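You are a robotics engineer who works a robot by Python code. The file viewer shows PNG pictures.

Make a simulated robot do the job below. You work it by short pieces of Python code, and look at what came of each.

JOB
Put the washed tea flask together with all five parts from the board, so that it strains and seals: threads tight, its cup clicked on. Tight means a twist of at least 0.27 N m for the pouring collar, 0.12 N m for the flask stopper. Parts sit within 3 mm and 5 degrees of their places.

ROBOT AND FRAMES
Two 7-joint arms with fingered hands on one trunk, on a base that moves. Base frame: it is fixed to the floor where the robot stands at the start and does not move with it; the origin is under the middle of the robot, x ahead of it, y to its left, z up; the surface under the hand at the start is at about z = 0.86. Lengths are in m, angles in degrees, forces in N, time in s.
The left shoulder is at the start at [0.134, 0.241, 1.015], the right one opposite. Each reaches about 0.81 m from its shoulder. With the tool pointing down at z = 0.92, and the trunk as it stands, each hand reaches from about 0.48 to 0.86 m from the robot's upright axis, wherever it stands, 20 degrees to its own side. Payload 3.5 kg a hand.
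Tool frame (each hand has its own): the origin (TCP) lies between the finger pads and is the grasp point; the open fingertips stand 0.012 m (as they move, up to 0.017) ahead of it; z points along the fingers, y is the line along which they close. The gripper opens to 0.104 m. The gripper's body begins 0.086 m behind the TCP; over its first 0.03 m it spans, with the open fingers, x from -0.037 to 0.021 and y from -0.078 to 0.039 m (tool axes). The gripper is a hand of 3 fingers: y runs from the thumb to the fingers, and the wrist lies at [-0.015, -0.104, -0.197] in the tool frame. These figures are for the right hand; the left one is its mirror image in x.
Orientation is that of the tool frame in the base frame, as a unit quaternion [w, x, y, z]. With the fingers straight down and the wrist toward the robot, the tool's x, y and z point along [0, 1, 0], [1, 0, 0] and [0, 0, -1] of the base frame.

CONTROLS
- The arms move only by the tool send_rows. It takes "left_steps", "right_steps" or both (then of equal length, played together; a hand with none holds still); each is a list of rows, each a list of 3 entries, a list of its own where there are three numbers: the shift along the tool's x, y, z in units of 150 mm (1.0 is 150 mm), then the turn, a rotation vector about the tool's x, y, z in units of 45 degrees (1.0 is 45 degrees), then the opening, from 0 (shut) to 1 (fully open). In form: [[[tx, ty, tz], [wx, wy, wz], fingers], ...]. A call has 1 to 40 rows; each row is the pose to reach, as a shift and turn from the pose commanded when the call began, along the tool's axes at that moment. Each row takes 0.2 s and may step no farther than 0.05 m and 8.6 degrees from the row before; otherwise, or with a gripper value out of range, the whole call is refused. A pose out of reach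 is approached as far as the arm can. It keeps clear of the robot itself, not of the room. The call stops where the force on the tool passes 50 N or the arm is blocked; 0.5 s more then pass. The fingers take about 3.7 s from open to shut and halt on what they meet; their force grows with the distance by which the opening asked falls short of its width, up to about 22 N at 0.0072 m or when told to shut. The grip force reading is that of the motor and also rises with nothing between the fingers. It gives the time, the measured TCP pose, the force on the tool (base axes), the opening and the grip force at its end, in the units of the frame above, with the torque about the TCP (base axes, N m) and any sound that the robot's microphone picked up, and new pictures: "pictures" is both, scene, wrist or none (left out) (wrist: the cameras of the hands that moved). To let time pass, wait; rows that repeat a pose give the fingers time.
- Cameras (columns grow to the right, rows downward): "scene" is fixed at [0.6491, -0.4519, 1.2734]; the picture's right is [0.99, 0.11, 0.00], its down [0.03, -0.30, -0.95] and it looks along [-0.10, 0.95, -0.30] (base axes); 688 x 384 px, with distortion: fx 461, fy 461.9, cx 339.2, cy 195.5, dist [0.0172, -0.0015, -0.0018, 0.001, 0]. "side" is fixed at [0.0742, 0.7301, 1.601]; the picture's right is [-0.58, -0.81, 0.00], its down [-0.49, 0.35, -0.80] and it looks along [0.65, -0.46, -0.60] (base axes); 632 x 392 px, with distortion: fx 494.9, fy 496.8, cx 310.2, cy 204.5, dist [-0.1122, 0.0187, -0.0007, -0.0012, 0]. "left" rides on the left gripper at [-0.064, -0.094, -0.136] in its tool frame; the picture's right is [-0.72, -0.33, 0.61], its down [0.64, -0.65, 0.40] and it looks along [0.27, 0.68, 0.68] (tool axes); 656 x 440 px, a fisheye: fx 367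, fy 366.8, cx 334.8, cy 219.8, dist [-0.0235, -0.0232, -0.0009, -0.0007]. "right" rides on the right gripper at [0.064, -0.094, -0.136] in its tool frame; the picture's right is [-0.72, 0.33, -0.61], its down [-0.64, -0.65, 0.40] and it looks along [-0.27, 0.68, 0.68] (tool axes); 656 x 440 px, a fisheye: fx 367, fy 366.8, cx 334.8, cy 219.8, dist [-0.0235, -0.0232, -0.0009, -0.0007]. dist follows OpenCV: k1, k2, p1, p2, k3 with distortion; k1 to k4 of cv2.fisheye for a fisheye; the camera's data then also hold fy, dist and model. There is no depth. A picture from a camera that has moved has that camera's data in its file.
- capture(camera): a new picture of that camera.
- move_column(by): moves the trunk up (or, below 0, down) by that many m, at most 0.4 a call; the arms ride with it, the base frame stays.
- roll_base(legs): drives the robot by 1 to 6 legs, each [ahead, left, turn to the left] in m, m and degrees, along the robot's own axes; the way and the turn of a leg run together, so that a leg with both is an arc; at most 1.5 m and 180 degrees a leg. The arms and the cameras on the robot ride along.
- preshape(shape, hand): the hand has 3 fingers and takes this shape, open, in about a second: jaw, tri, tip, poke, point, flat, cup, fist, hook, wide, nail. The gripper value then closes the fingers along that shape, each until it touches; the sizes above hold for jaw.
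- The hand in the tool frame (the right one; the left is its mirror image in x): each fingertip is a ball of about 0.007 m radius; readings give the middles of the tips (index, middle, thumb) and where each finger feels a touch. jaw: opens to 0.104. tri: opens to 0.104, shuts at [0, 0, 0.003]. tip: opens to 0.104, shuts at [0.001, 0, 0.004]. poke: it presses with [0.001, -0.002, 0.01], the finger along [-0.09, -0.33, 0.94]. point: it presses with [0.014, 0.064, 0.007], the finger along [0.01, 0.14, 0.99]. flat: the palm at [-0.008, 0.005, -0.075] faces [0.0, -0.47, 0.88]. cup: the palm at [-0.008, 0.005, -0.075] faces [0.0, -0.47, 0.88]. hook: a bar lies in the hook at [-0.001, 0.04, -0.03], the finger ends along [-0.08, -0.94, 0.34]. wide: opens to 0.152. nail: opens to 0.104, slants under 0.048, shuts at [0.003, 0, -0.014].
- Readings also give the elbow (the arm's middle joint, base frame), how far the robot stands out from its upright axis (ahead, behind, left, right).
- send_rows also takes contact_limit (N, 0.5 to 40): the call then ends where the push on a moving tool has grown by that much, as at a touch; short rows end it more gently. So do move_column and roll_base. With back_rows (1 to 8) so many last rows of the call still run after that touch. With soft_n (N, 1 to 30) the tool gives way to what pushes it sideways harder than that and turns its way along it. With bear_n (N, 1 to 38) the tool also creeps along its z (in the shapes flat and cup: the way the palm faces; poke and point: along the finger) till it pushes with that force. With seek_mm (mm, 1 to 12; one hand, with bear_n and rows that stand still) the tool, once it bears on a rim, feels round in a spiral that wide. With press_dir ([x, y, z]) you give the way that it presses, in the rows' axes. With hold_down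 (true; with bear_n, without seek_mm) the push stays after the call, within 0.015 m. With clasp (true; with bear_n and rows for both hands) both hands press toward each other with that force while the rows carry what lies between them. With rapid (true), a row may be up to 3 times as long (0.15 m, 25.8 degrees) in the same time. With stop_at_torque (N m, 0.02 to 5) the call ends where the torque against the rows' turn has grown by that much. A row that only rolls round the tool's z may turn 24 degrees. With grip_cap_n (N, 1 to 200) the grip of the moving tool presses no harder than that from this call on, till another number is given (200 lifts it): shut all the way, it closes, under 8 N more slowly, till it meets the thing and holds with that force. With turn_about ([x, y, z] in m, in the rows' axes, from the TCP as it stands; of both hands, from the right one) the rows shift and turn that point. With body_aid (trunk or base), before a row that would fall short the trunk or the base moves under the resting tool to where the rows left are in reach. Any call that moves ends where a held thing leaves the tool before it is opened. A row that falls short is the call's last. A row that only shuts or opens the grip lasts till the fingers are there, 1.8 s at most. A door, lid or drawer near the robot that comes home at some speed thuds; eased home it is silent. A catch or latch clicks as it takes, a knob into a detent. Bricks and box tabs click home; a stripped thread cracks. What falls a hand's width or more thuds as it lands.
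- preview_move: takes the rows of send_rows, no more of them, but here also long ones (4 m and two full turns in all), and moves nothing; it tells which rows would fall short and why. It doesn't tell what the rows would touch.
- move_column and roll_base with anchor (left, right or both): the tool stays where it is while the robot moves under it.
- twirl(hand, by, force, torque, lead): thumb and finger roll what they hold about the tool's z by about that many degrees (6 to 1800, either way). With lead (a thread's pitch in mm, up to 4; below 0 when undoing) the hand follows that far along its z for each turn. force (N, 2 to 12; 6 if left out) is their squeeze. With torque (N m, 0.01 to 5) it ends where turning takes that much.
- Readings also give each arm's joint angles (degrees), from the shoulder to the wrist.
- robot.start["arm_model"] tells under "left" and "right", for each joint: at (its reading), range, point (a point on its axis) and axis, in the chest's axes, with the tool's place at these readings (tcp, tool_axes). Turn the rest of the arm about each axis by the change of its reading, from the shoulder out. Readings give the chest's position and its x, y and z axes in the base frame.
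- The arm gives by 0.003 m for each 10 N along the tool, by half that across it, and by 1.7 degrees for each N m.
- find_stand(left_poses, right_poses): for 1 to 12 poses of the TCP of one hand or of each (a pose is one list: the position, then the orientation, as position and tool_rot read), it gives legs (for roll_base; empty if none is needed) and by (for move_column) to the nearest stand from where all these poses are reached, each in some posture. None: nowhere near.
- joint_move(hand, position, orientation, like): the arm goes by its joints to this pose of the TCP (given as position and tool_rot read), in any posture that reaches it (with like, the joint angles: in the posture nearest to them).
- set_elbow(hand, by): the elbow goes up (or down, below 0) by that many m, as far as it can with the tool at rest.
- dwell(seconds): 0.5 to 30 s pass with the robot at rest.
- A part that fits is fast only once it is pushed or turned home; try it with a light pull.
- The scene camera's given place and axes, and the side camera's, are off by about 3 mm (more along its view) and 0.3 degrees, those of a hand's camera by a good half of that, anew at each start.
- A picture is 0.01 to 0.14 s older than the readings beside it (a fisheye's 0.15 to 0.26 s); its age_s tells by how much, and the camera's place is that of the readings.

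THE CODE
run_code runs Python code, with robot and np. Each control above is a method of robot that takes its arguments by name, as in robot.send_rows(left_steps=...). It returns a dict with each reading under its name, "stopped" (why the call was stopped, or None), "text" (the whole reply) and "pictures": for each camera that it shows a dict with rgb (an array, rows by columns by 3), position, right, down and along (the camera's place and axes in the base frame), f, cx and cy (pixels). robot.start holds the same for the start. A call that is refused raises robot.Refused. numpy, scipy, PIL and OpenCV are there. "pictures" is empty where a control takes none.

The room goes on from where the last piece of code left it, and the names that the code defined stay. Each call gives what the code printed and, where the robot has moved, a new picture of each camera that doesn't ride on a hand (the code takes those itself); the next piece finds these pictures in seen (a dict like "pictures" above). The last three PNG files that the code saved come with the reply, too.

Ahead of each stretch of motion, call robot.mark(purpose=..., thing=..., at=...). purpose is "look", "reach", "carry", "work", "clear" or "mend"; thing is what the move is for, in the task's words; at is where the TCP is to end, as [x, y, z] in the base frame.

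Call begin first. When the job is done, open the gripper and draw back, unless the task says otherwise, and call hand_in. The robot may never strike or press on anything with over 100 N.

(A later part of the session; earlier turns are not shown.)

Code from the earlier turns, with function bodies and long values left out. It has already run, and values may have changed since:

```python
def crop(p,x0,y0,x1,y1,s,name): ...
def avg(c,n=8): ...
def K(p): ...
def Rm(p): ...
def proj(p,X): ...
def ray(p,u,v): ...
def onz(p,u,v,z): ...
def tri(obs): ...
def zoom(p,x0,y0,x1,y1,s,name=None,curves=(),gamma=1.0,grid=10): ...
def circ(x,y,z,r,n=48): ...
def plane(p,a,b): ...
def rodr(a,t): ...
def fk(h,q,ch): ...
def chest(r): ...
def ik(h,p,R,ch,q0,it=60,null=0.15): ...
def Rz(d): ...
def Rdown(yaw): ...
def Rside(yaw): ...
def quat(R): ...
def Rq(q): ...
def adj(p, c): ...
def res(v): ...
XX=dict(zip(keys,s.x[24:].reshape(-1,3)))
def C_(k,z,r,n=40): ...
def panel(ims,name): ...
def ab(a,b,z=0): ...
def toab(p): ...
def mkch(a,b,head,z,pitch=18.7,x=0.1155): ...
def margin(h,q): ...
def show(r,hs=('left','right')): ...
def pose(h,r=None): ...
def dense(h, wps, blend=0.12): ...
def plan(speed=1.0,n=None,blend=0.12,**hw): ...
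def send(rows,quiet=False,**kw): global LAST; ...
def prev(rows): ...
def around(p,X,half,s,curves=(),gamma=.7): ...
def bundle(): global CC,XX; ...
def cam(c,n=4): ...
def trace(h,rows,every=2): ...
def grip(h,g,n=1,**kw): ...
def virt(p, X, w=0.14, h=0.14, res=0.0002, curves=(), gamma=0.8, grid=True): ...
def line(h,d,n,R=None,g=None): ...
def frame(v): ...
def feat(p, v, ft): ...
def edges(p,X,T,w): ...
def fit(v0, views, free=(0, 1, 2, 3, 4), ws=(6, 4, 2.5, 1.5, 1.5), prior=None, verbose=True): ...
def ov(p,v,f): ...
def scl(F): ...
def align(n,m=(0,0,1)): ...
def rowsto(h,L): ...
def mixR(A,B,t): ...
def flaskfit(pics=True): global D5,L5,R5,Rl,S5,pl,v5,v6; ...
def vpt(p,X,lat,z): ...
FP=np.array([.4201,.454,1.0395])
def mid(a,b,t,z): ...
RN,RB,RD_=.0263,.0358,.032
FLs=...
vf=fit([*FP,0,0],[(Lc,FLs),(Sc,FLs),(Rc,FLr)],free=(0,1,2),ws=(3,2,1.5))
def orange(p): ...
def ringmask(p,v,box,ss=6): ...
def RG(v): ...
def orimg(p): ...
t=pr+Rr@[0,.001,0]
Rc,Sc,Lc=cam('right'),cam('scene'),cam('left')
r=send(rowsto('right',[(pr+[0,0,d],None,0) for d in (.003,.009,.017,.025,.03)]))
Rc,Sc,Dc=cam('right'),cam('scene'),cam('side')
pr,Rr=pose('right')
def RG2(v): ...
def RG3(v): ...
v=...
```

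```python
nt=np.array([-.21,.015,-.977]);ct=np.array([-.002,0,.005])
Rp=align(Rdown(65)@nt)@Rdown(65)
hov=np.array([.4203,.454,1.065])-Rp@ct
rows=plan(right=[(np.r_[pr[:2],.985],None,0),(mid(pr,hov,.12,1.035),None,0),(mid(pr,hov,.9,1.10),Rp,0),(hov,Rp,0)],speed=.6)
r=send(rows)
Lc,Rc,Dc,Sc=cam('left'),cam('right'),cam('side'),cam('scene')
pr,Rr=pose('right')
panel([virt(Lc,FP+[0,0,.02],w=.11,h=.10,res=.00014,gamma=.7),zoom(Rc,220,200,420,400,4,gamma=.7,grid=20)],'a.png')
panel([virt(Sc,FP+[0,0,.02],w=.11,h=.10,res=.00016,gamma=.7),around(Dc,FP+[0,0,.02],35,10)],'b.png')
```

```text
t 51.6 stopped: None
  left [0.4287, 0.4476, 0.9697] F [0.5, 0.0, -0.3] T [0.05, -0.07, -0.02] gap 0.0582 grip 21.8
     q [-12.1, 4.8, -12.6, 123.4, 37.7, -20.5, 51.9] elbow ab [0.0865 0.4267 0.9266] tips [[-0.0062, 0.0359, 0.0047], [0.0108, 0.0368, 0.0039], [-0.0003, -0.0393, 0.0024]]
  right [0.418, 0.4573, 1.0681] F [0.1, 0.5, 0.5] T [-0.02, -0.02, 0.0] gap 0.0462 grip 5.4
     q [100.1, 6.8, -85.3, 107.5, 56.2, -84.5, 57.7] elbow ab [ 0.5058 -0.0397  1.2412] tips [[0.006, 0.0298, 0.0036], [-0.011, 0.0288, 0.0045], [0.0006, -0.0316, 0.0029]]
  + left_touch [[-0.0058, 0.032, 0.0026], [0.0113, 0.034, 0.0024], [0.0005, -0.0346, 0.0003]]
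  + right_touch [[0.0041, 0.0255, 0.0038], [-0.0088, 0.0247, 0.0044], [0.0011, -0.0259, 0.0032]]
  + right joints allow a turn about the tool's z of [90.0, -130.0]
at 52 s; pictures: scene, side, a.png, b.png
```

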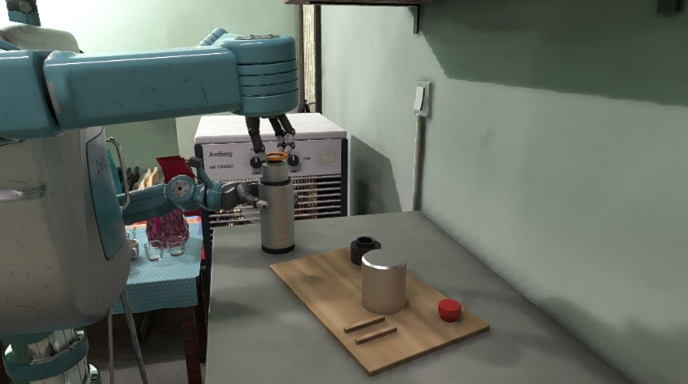

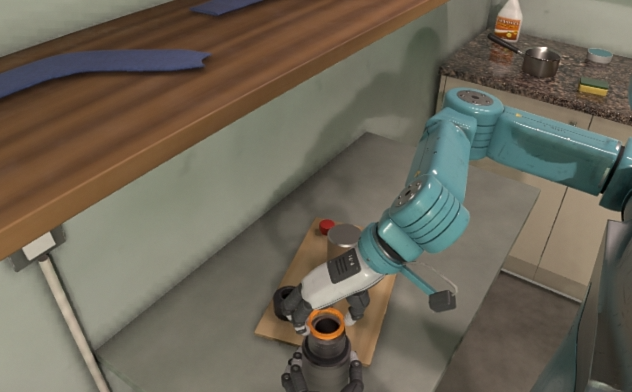

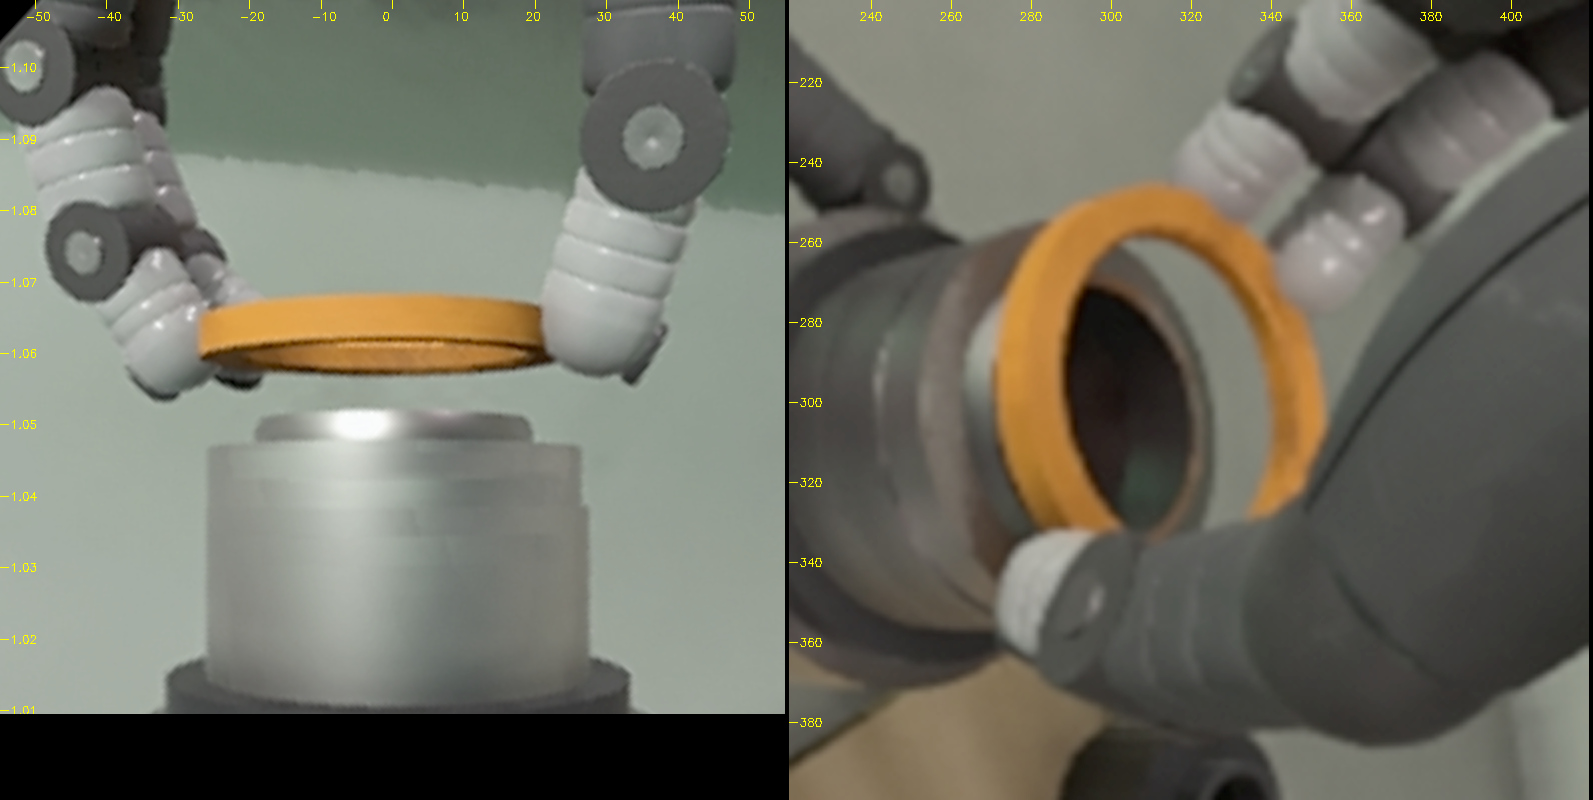

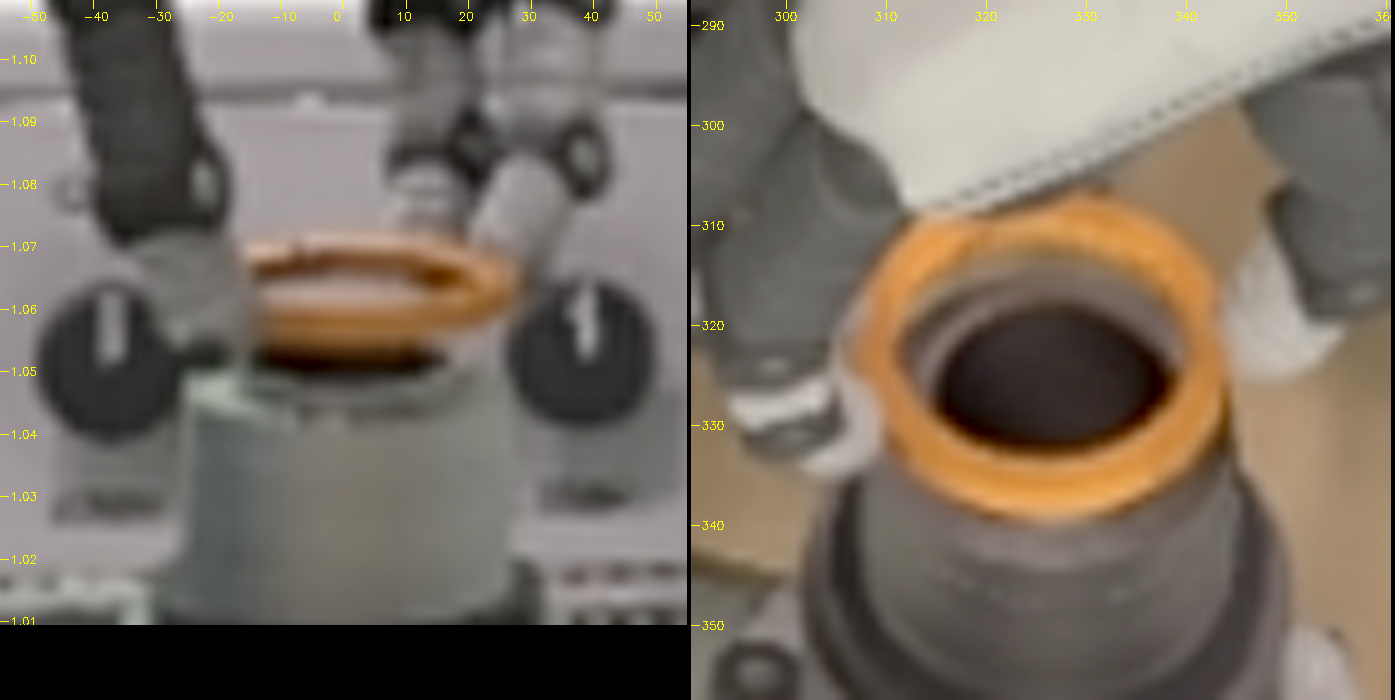

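```python
def RGd(v):
    ro,ri,th=v[5:8];return [('c',-th/2,ro,-50,70),('c',th/2,ri,-80,80),('c',-th/2,ri,110,250)]
def RGl(v):
    ro,ri,th=v[5:8];return [('c',th/2,ro,-55,45),('c',-th/2,ro,130,225),('s',-.002,.002,ro,-1)]
v0=[*(pr+Rr@ct),0,0,.026,.0197,.005]
v=fit(v0,[(orimg(Rc),RG2),(orimg(Dc),RGd),(orimg(Lc),RGl)],free=range(8),ws=(6,5,4,3),prior=(.003,.003,.003,.2,.2,.0003,.0003,.0003))
for im,F in ((Rc,RG2),(Dc,RGd)): fit(v,[(orimg(im),F)],free=(0,1),ws=(4,3))
print('lip')
LP=[('c',0,.0165,-180,180)];LPr=[('c',0,.0165,110,235),('c',-.0045,.026,-80,20),('c',-.0045,.026,130,230),('c',-.0045,.019,-50,20)]
vl=fit([.4203,.4535,1.052,0,0],[(Dc,LP)],free=(0,1),ws=(4,3))
vl=fit([.4203,.4535,1.052,0,0],[(Rc,LPr)],free=(0,1),ws=(4,3,2))
panel([zoom(Rc,220,200,420,400,4,gamma=.7,grid=20,curves=ov(Rc,v,RG2)+ov(Rc,vl,LPr)),around(Dc,FP+[0,0,.02],35,10,ov(Dc,v,RGd)+ov(Dc,vl,LP))],'a.png')
```

```text
fit [ 0.4242  0.4564  1.0624 -0.0111  0.0037  0.026   0.0204  0.0046] tilt 0.7 deg med res [0.53, 0.53, 0.22]
fit [ 0.4243  0.4565  1.0624 -0.0111  0.0037  0.026   0.0204  0.0046] tilt 0.7 deg med res [0.38]
fit [ 0.424   0.4563  1.0624 -0.0111  0.0037  0.026   0.0204  0.0046] tilt 0.7 deg med res [0.47]
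lip
fit [0.4202 0.4532 1.052  0.     0.    ] tilt 0.0 deg med res [0.17]
fit [0.4215 0.4543 1.052  0.     0.    ] tilt 0.0 deg med res [0.25]
at 52 s; pictures: a.png
```

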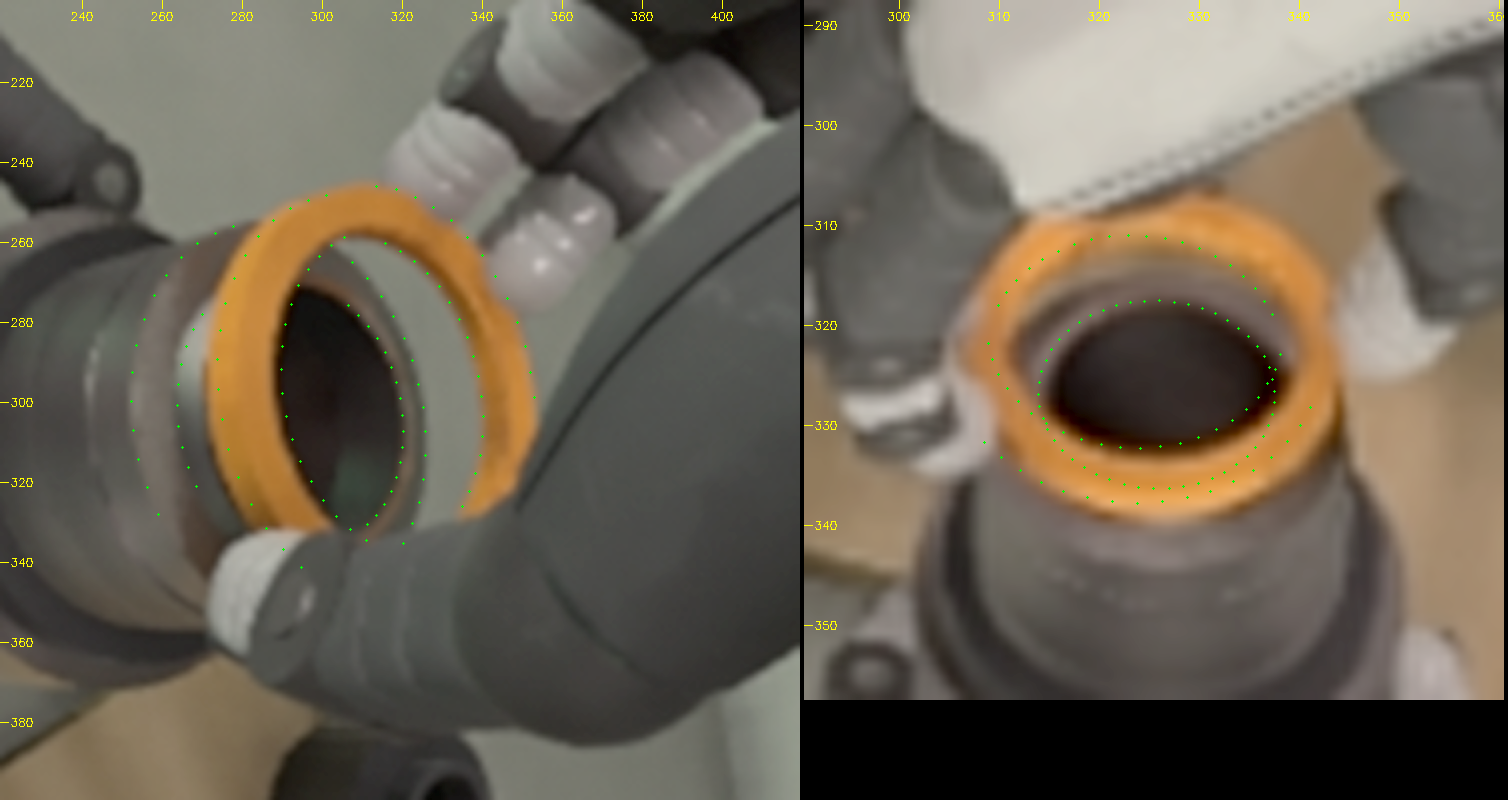

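```python
def RG2(v):
    ro,ri,th=v[5:8];return [('c',th/2,ro,160,180),('c',th/2,ro,235,265),('c',-th/2,ro,-85,35),('c',th/2,ri,-75,50),('c',-th/2,ri,135,250)]
def RGd(v):
    ro,ri,th=v[5:8];return [('c',-th/2,ro,-50,80),('c',th/2,ri,-80,80),('c',th/2,ro,100,165),('c',th/2,ro,235,255)]
v0=[.4215,.455,1.063,0,0,.026,.0197,.005]
v=fit(v0,[(Rc,RG2),(Dc,RGd),(Lc,RGl)],free=range(8),ws=(4,3,2,2),prior=(.003,.003,.003,.2,.2,.0003,.0003,.0003))
for im,F in ((Rc,RG2),(Dc,RGd)): fit(v,[(im,F)],free=(0,1),ws=(3,2))
panel([zoom(Rc,220,200,420,400,4,gamma=.7,grid=20,curves=ov(Rc,v,RG2)+ov(Rc,vl,LPr)),around(Dc,FP+[0,0,.02],35,10,ov(Dc,v,RGd))],'a.png')
```

```text
fit [ 0.4238  0.4558  1.0621 -0.0165  0.0078  0.0267  0.0211  0.005 ] tilt 1.0 deg med res [0.21, 0.62, 0.13]
fit [ 0.4238  0.4559  1.0621 -0.0165  0.0078  0.0267  0.0211  0.005 ] tilt 1.0 deg med res [0.23]
fit [ 0.4221  0.4549  1.0621 -0.0165  0.0078  0.0267  0.0211  0.005 ] tilt 1.0 deg med res [0.27]
at 52 s; pictures: a.png
```

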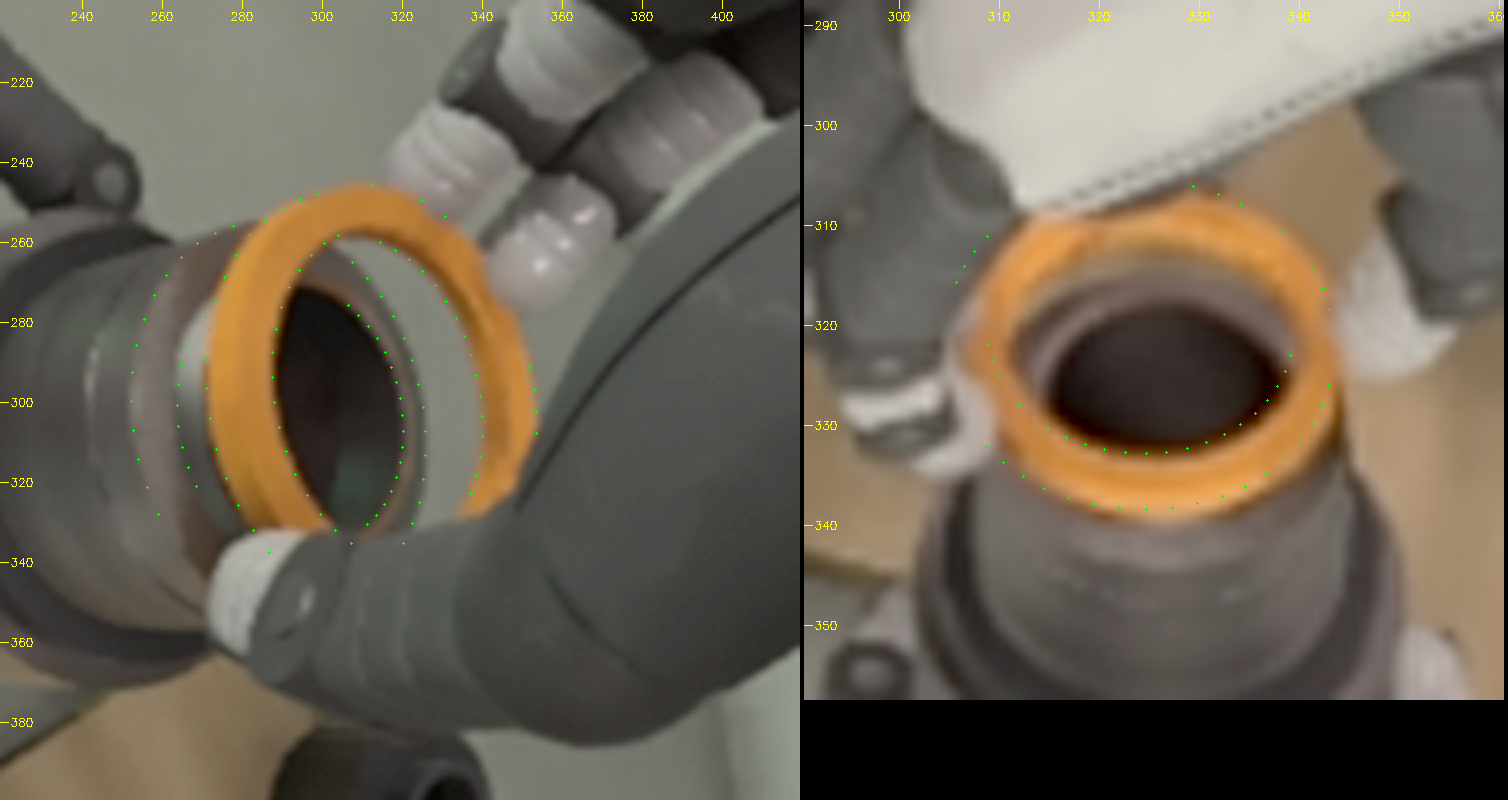

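```python
t=pr+[-.002,-.0017,0]
r=send(rowsto('right',[(t-[0,0,d],None,0) for d in (.002,.005,.0075,.0095,.011,.0125,.014)]),contact_limit=2)
Lc,Rc,Dc,Sc=cam('left'),cam('right'),cam('side'),cam('scene')
pr,Rr=pose('right')
panel([virt(Lc,FP+[0,0,.02],w=.11,h=.10,res=.00014,gamma=.7),zoom(Rc,220,200,420,400,4,gamma=.7,grid=20)],'a.png')
```

```text
t 53.3 stopped: None
  left [0.4287, 0.4475, 0.9697] F [-0.1, 0.0, -1.2] T [0.01, -0.06, -0.02] gap 0.0582 grip 22.5
     q [-12.1, 4.9, -12.6, 123.4, 37.7, -20.5, 51.9] elbow ab [0.0865 0.4267 0.9266] tips [[-0.0062, 0.0359, 0.0047], [0.0108, 0.0368, 0.0039], [-0.0003, -0.0393, 0.0024]]
  right [0.4172, 0.4567, 1.0543] F [-0.9, 0.7, 1.6] T [0.02, -0.02, 0.02] gap 0.0472 grip 5.0
     q [98.7, 6.9, -86.5, 108.3, 54.3, -84.0, 58.7] elbow ab [ 0.5054 -0.0417  1.2341] tips [[0.0062, 0.0286, 0.0041], [-0.0105, 0.0288, 0.004], [0.0006, -0.0316, 0.0029]]
  + left_touch [[-0.0066, 0.032, 0.0031], [0.0107, 0.0333, 0.0024], [-0.0005, -0.035, 0.0008]]
  + right_touch [[0.0055, 0.0239, 0.0042], [-0.0086, 0.0236, 0.0049], [0.0009, -0.0267, 0.0033]]
  + right joints allow a turn about the tool's z of [90.0, -130.0]
at 53 s; pictures: scene, side, a.png
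```

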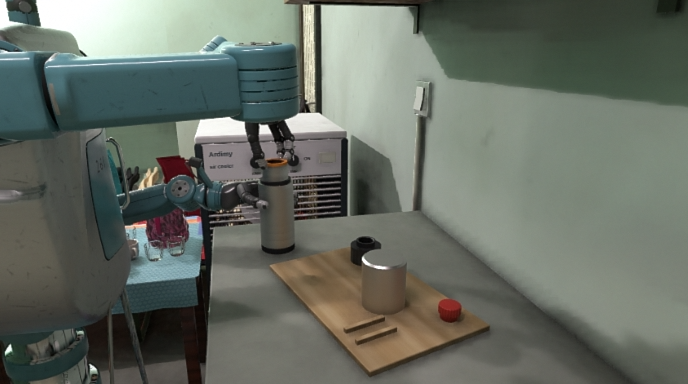

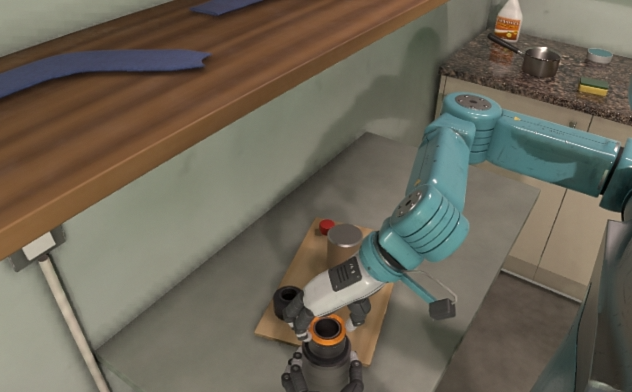

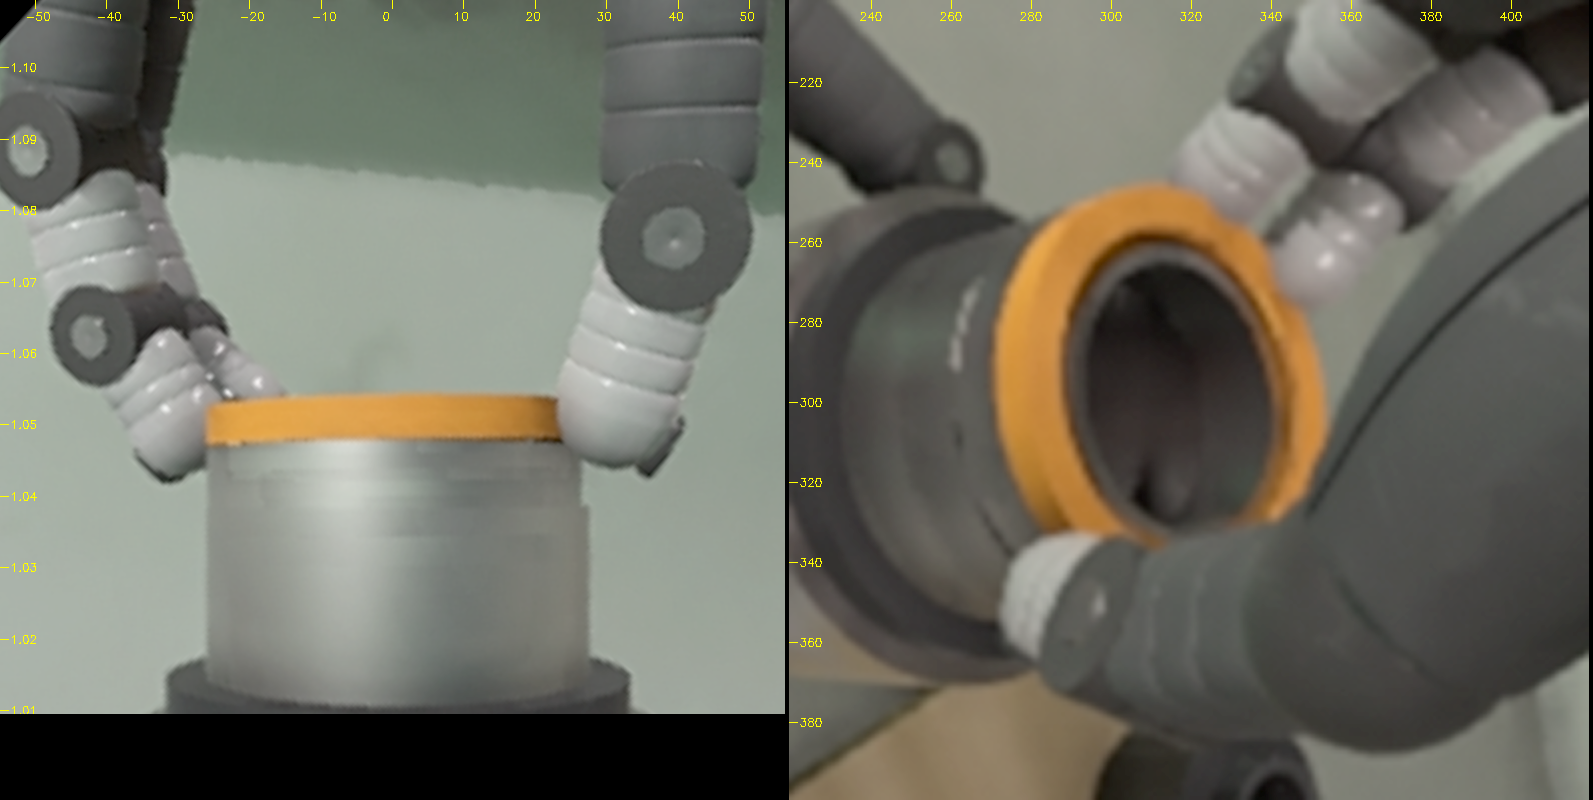

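```python
robot.mark(purpose='clear',thing='sealing ring',at=(pr+[0,0,.03]).tolist())
r=grip('right',.6,quiet=True)
Rk=Rdown(70);pr,Rr=pose('right')
gc=np.r_[XX['collar'][:2],.8945]-Rk@np.array([-.002,-.001,0])
robot.mark(purpose='reach',thing='pouring collar',at=gc.tolist())
rows=plan(right=[(pr+[0,0,.035],None,.68),(mid(pr,gc,.35,1.095),mixR(Rr,Rk,.5),.72),(mid(pr,gc,.95,.99),Rk,.72),(mid(pr,gc,1,.95),Rk,.72),(gc,Rk,.70)],speed=.7)
r=send(rows)
Lc,Rc,Dc=cam('left'),cam('right'),cam('side');pr,Rr=pose('right')
CO=[('c',0,.0142,-140,110),('c',-.042,.0295,-85,35),('c',-.008,.0295,-85,35)]
vc=fit([*XX['collar'],0,0],[(Rc,CO)],free=(0,1));print(Rr.T@(vc[:3]-pr))
panel([virt(Lc,FP+[0,0,.0],w=.09,h=.08,res=.00016,gamma=.7),zoom(Rc,220,200,420,400,4,gamma=.5,grid=20,curves=ov(Rc,vc,CO)),around(Dc,FP+[0,0,.01],25,8)],'a.png')
```

```text
t 58.8 stopped: None
  left [0.4287, 0.4476, 0.9696] F [0.6, 0.5, -1.7] T [-0.02, -0.01, -0.01] gap 0.0582 grip 22.5
     q [-12.2, 4.7, -12.5, 123.5, 37.6, -20.7, 52.0] elbow ab [0.0862 0.4254 0.9266] tips [[-0.0062, 0.0359, 0.0047], [0.0097, 0.0371, 0.0042], [-0.0003, -0.0393, 0.0024]]
  right [0.6109, 0.3936, 0.8937] F [-0.7, 0.4, 0.0] T [0.01, 0.02, -0.01] gap 0.0711 grip 0.2
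     q [77.0, 25.3, -83.4, 77.4, 67.4, -48.0, 9.7] elbow ab [ 0.4788 -0.1425  1.125 ] tips [[0.0063, 0.0433, 0.0034], [-0.011, 0.0435, 0.0034], [0.0004, -0.0449, 0.0027]]
  + left_touch [[-0.0053, 0.0323, 0.0024], [0.0104, 0.0324, 0.0025], [-0.0002, -0.0348, 0.0018]]
  + right joints allow a turn about the tool's z of [120.0, -50.0]
fit [0.6105 0.3948 0.9121 0.     0.    ] tilt 0.0 deg med res [0.41]
[ 0.0008  0.0009 -0.0184]
at 59 s; pictures: scene, side, a.png
```

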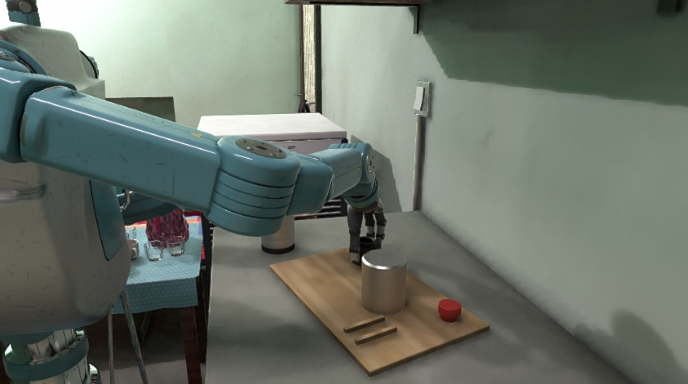

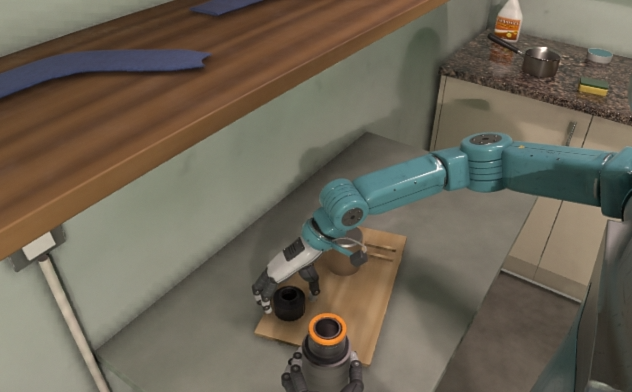

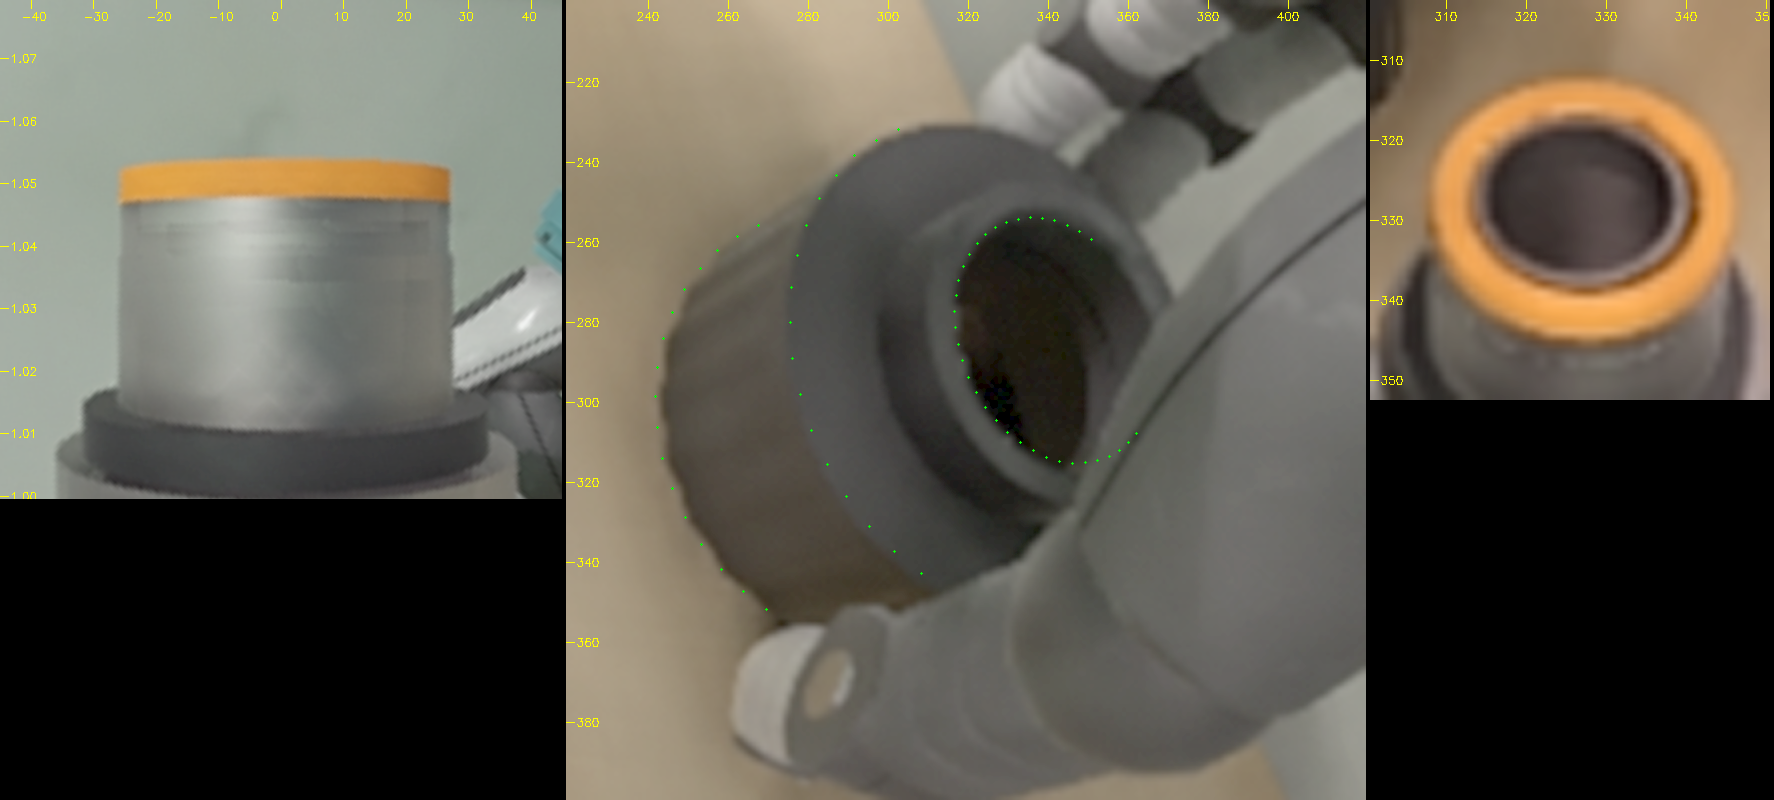

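```python
d=[.002/.15,.0013/.15,-.001/.15]
r=send({'right_steps':[[d,[0,0,0],.65],[d,[0,0,0],0.0]]},grip_cap_n=200)
Rc=cam('right');pr,Rr=pose('right')
CO=[('c',0,.0142,-140,60),('c',-.042,.029,-85,35),('c',-.008,.0295,-120,35)]
vc=fit([*vc[:3],0,0],[(Rc,CO)],free=(0,1,3,4));print(Rr.T@(vc[:3]-pr))
panel([zoom(Rc,220,200,420,400,4,gamma=.5,grid=20,curves=ov(Rc,vc,CO))],'a.png')
Rt=Rdown(140)
hov=np.array([.4205,.4535,1.053+.010+.0245])-Rt@np.array([-.002,-.001,0])
rows=plan(right=[(pr+[0,0,.05],None,0),(mid(pr,hov,.35,1.085),Rdown(100),0),(mid(pr,hov,.85,1.105),Rdown(133),0),(hov,Rt,0)],speed=.7)
trace('right',rows,2);prev(rows)
```

```text
t 60.5 stopped: None
  left [0.4287, 0.4476, 0.9696] F [0.3, 0.1, -0.9] T [0.01, -0.02, 0.0] gap 0.0582 grip 22.2
     q [-12.2, 4.8, -12.5, 123.5, 37.6, -20.7, 52.0] elbow ab [0.0862 0.4254 0.9266] tips [[-0.0062, 0.0359, 0.0047], [0.0097, 0.0371, 0.0042], [-0.0003, -0.0393, 0.0024]]
  right [0.6087, 0.3952, 0.8953] F [-1.1, -0.2, 0.1] T [0.01, 0.0, -0.02] gap 0.0508 grip 21.7
     q [77.1, 25.2, -83.4, 77.7, 67.1, -48.2, 10.2] elbow ab [ 0.4833 -0.1381  1.1299] tips [[0.0054, 0.0333, 0.0039], [-0.0123, 0.0345, 0.004], [0.0002, -0.0334, 0.0033]]
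  + left_touch [[-0.0061, 0.0324, 0.0021], [0.0101, 0.0326, 0.0028], [0.0004, -0.0342, 0.0008]]
  + right_touch [[0.0059, 0.029, 0.0038], [-0.0108, 0.0299, 0.0049], [-0.0008, -0.0287, 0.0033]]
  + right joints allow a turn about the tool's z of [120.0, -50.0]
fit [0.6135 0.3953 0.9121 0.0098 0.0007] tilt 0.6 deg med res [0.35]
[-0.0044  0.0017 -0.0168]
0 [0.706  0.1681 0.8992] [ 77.  25. -82.  78.  67. -49.  10.] 0.000 el [ 0.4796 -0.1398  1.1278] wr [0.6516 0.0788 1.0969]
2 [0.706  0.1681 0.9267] [ 78.  26. -80.  80.  68. -53.  10.] 0.000 el [ 0.4815 -0.1431  1.1368] wr [0.6516 0.0788 1.1244]
4 [0.6952 0.1761 0.9723] [ 82.  26. -77.  83.  73. -58.   5.] 0.000 el [ 0.4857 -0.1445  1.1542] wr [0.65   0.0815 1.1699]
6 [0.677  0.1895 1.0177] [ 85.  25. -73.  83.  81. -64.  -5.] 0.000 el [ 0.4908 -0.1387  1.1715] wr [0.6484 0.0884 1.2152]
8 [0.6588 0.2029 1.0631] [ 89.  23. -70.  82.  89. -70. -14.] 0.000 el [ 0.4962 -0.1264  1.1901] wr [0.6477 0.0982 1.2604]
10 [0.6377 0.2185 1.0881] [ 90.  20. -68.  80.  94. -74. -22.] 0.000 el [ 0.5    -0.1105  1.1997] wr [0.6446 0.1133 1.2854]
12 [0.6137 0.2361 1.0941] [ 91.  16. -66.  79.  98. -78. -29.] 0.000 el [ 0.5023 -0.0932  1.2004] wr [0.6386 0.1337 1.2914]
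14 [0.5898 0.2538 1.1001] [ 91.  12. -66.  77. 101. -81. -36.] 0.000 el [ 0.5038 -0.0729  1.2024] wr [0.6318 0.1571 1.2974]
16 [0.5657 0.2715 1.1011] [ 91.   8. -66.  75. 104. -84. -42.] 0.000 el [ 0.5038 -0.0516  1.2029] wr [0.6228 0.183  1.2985]
18 [0.5484 0.2842 1.0893] [ 90.   6. -66.  76. 104. -84. -45.] 0.000 el [ 0.5027 -0.0395  1.1963] wr [0.6133 0.2012 1.2866]
19 [0.546  0.286  1.0875] [ 90.   6. -67.  76. 104. -84. -45.] 0.000 el [ 0.5025 -0.0378  1.1954] wr [0.6119 0.2037 1.2848]
20 rows; every row is in reach
right fingertips at the last pose, as now bent (base frame): [[0.389, 0.469, 1.083], [0.399, 0.484, 1.083], [0.444, 0.43, 1.084]]
at 61 s; pictures: scene, side, a.png
```

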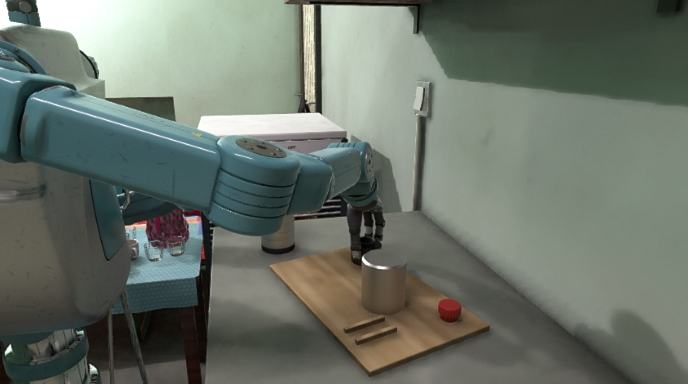

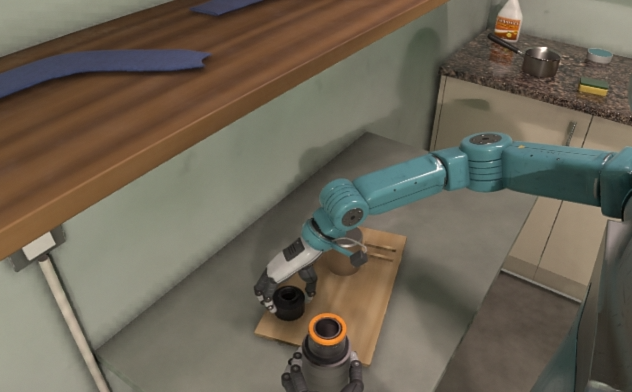

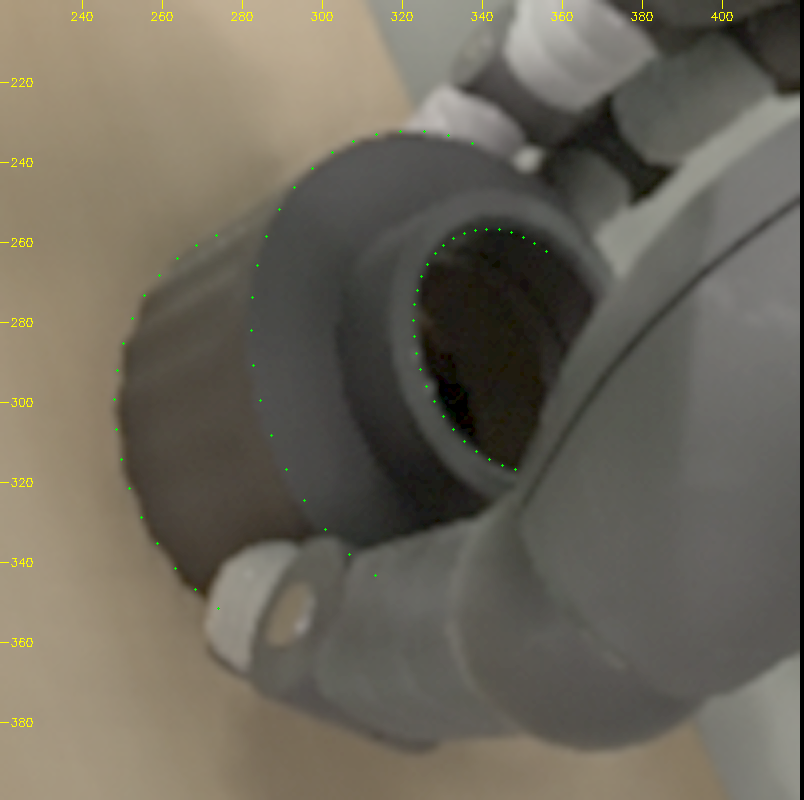

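```python
ct=np.array([-.0035,.0008,0])
hov=np.array([.4205,.4535,1.087])-Rt@ct
rows=plan(right=[(pr+[0,0,.05],None,0),(mid(pr,hov,.45,1.085),Rdown(105),0),(mid(pr,hov,.85,1.096),Rdown(133),0),(hov,Rt,0)],speed=.7)
robot.mark(purpose='carry',thing='pouring collar',at=[*hov[:2],1.05])
r=send(rows)
Lc,Rc,Dc,Sc=cam('left'),cam('right'),cam('side'),cam('scene')
pr,Rr=pose('right')
panel([virt(Lc,FP+[0,0,.02],w=.11,h=.12,res=.00014,gamma=.6),zoom(Rc,190,200,410,420,4,gamma=.6,grid=20)],'a.png')
panel([virt(Sc,FP+[0,0,.02],w=.11,h=.12,res=.00016,gamma=.7),around(Dc,FP+[0,0,.02],35,10)],'b.png')
```

```text
t 65.1 stopped: None
  left [0.4287, 0.4476, 0.9697] F [0.2, 0.1, -0.5] T [0.05, -0.04, 0.0] gap 0.0582 grip 22.2
     q [-12.1, 4.8, -12.5, 123.6, 37.6, -20.7, 52.0] elbow ab [0.0846 0.4277 0.9265] tips [[-0.0062, 0.0359, 0.0047], [0.0112, 0.0371, 0.0045], [-0.0003, -0.0393, 0.0024]]
  right [0.4196, 0.4501, 1.087] F [-0.1, 0.5, -0.3] T [-0.02, 0.04, 0.0] gap 0.0495 grip 21.4
     q [91.9, 7.2, -70.0, 76.7, 107.4, -81.7, -45.9] elbow ab [ 0.5034 -0.0457  1.2052] tips [[0.0054, 0.0333, 0.0039], [-0.0123, 0.0345, 0.004], [-0.0006, -0.0347, 0.0032]]
  + left_touch [[-0.0064, 0.032, 0.0034], [0.0111, 0.033, 0.0029], [0.0003, -0.0349, 0.0007]]
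  + right_touch [[0.005, 0.0292, 0.0039], [-0.0107, 0.0294, 0.0039], [-0.0018, -0.0295, 0.0036]]
  + right joints allow a turn about the tool's z of [190.0, -50.0]
at 65 s; pictures: scene, side, a.png, b.png
```

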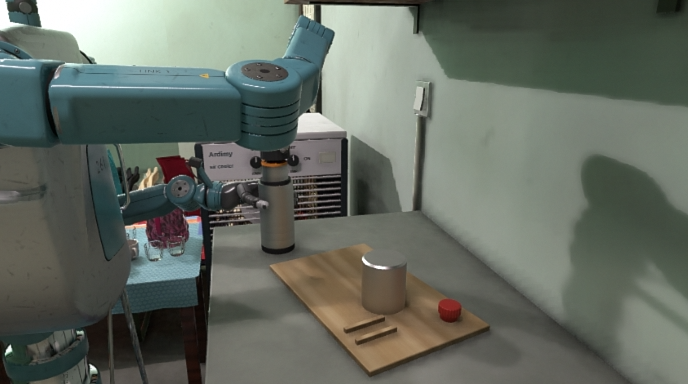

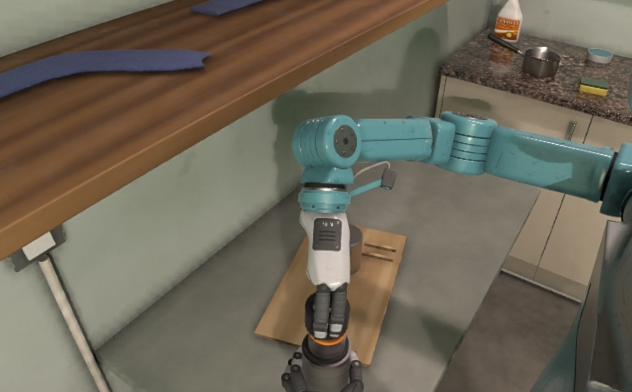

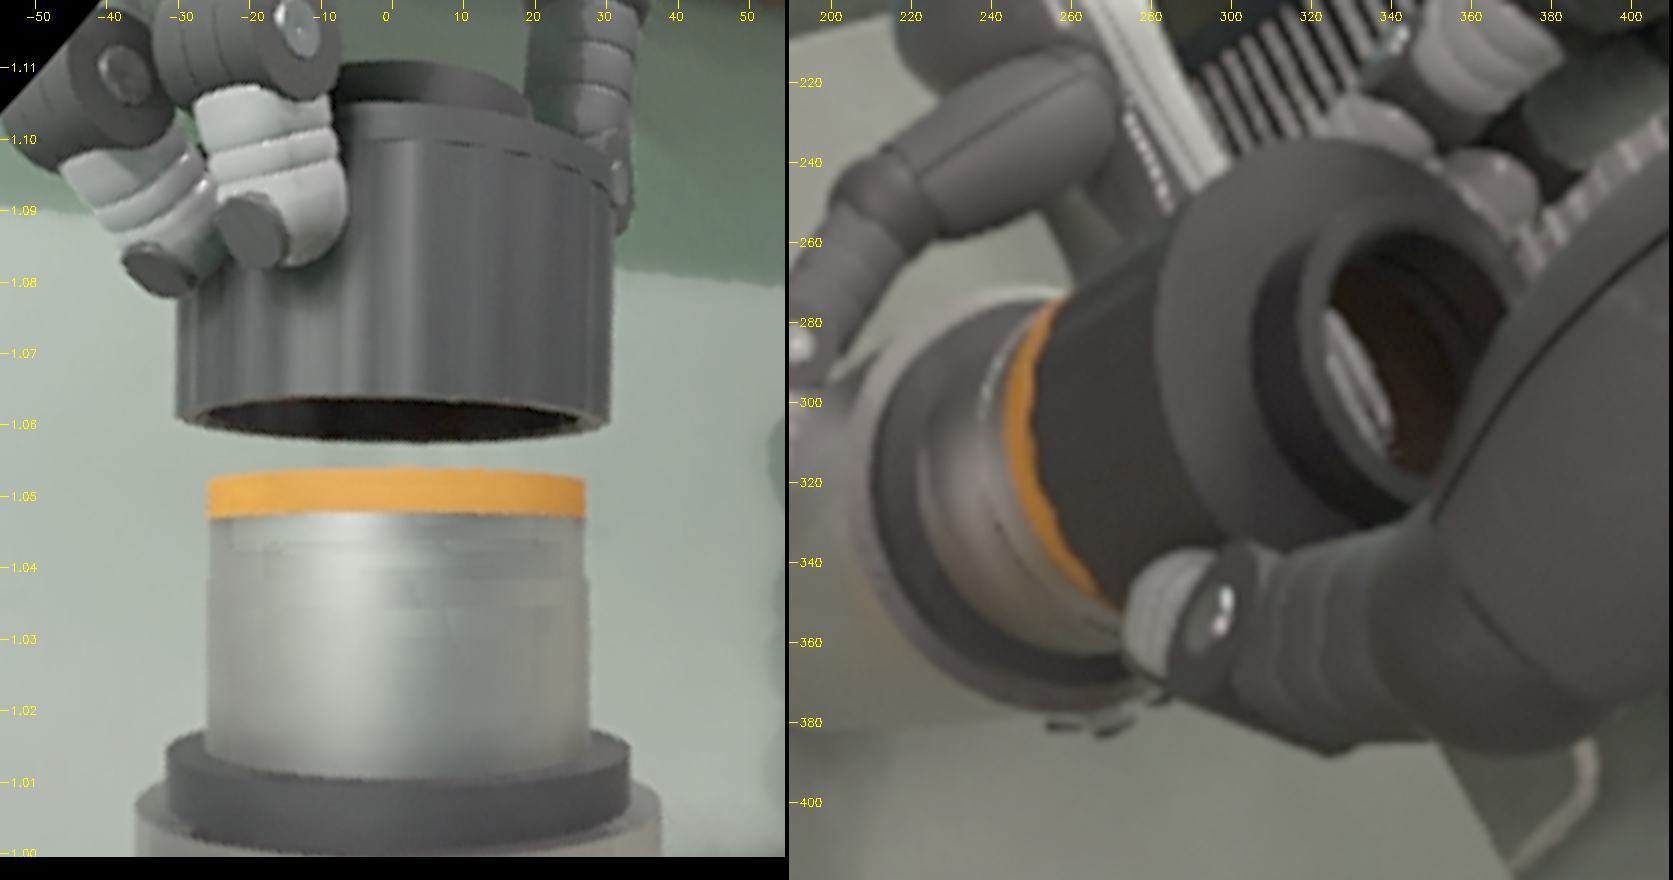

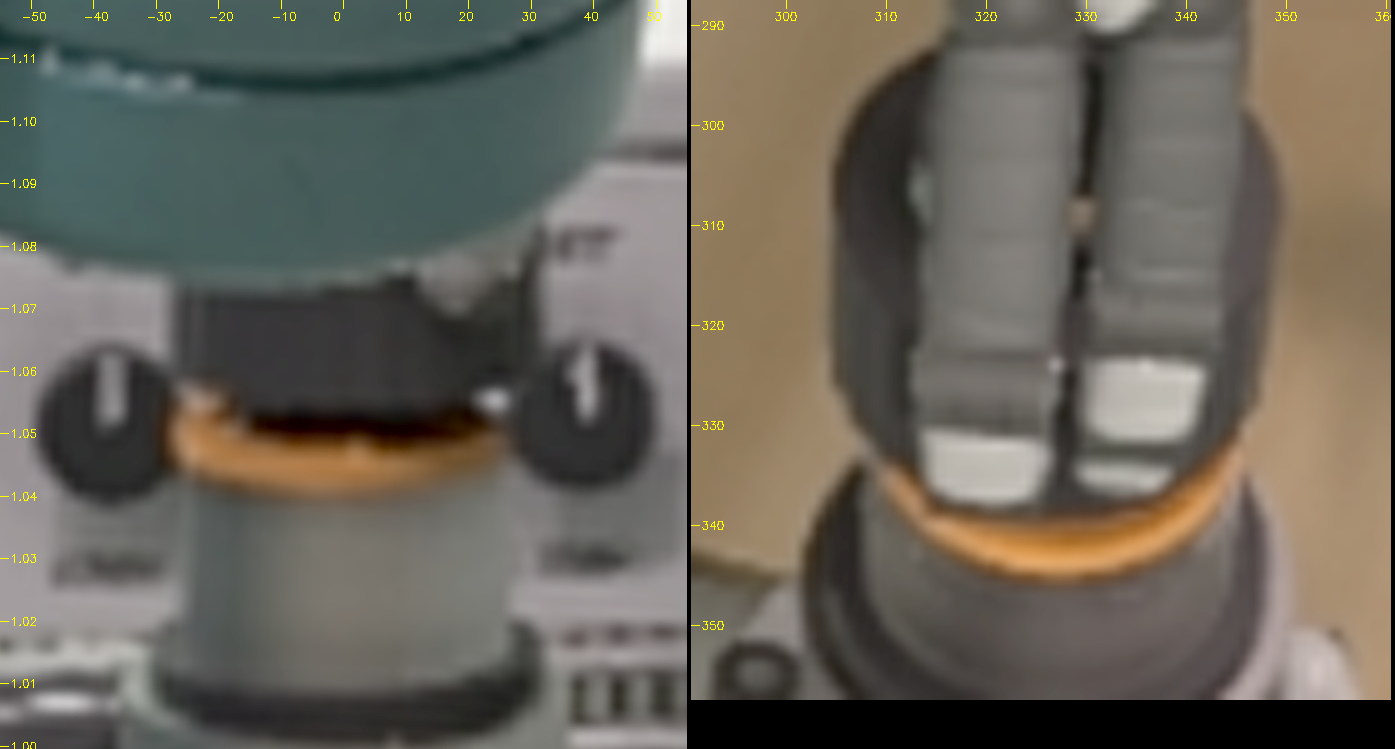

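```python
COl=[('s',-.040,-.029,.0297,-1),('s',-.040,-.018,.0297,1),('c',-.042,.0295,110,250)]
COr=[('c',0,.0142,-140,60),('c',-.042,.0293,-85,35),('c',-.008,.0295,-120,-80),('s',-.04,-.012,.0297,-1)]
COd=[('s',-.040,-.010,.0297,-1),('s',-.040,-.010,.0297,1),('c',-.042,.0295,-60,60)]
vc=fit([.4218,.454,1.1025,0,0],[(Lc,COl),(Rc,COr),(Dc,COd)],ws=(4,3,2,1.5))
for im,F in ((Rc,COr),(Dc,COd)): fit(vc,[(im,F)],free=(0,1),ws=(3,2,1.5))
print('in tool',Rr.T@(vc[:3]-pr))
NKr=[('c',.0075,.026,-80,30),('c',-.0255,RN,-70,60),('c',-.0335,RD_,-80,70)]
NKd=[('c',.0075,.026,-60,60),('c',-.0255,RN,-70,70),('c',-.0335,RD_,-80,80)]
for im,F in ((Rc,NKr),(Dc,NKd)): vn=fit([.4205,.4535,1.0395,0,0],[(im,F)],free=(0,1),ws=(4,3,2,1.5))
panel([virt(Rc,FP+[0,0,.02],w=.11,h=.2,res=.0002,gamma=.6)],'a.png')
```

```text
fit [ 0.4211  0.4533  1.1027 -0.0037 -0.0082] tilt 0.5 deg med res [0.22, 0.52, 0.29]
fit [ 0.4214  0.4534  1.1027 -0.0037 -0.0082] tilt 0.5 deg med res [0.43]
fit [ 0.4208  0.4537  1.1027 -0.0037 -0.0082] tilt 0.5 deg med res [0.3]
in tool [-0.0035  0.0008 -0.0157]
fit [0.4204 0.4542 1.0395 0.     0.    ] tilt 0.0 deg med res [0.3]
fit [0.4207 0.4538 1.0395 0.     0.    ] tilt 0.0 deg med res [0.54]
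at 65 s; pictures: a.png
```

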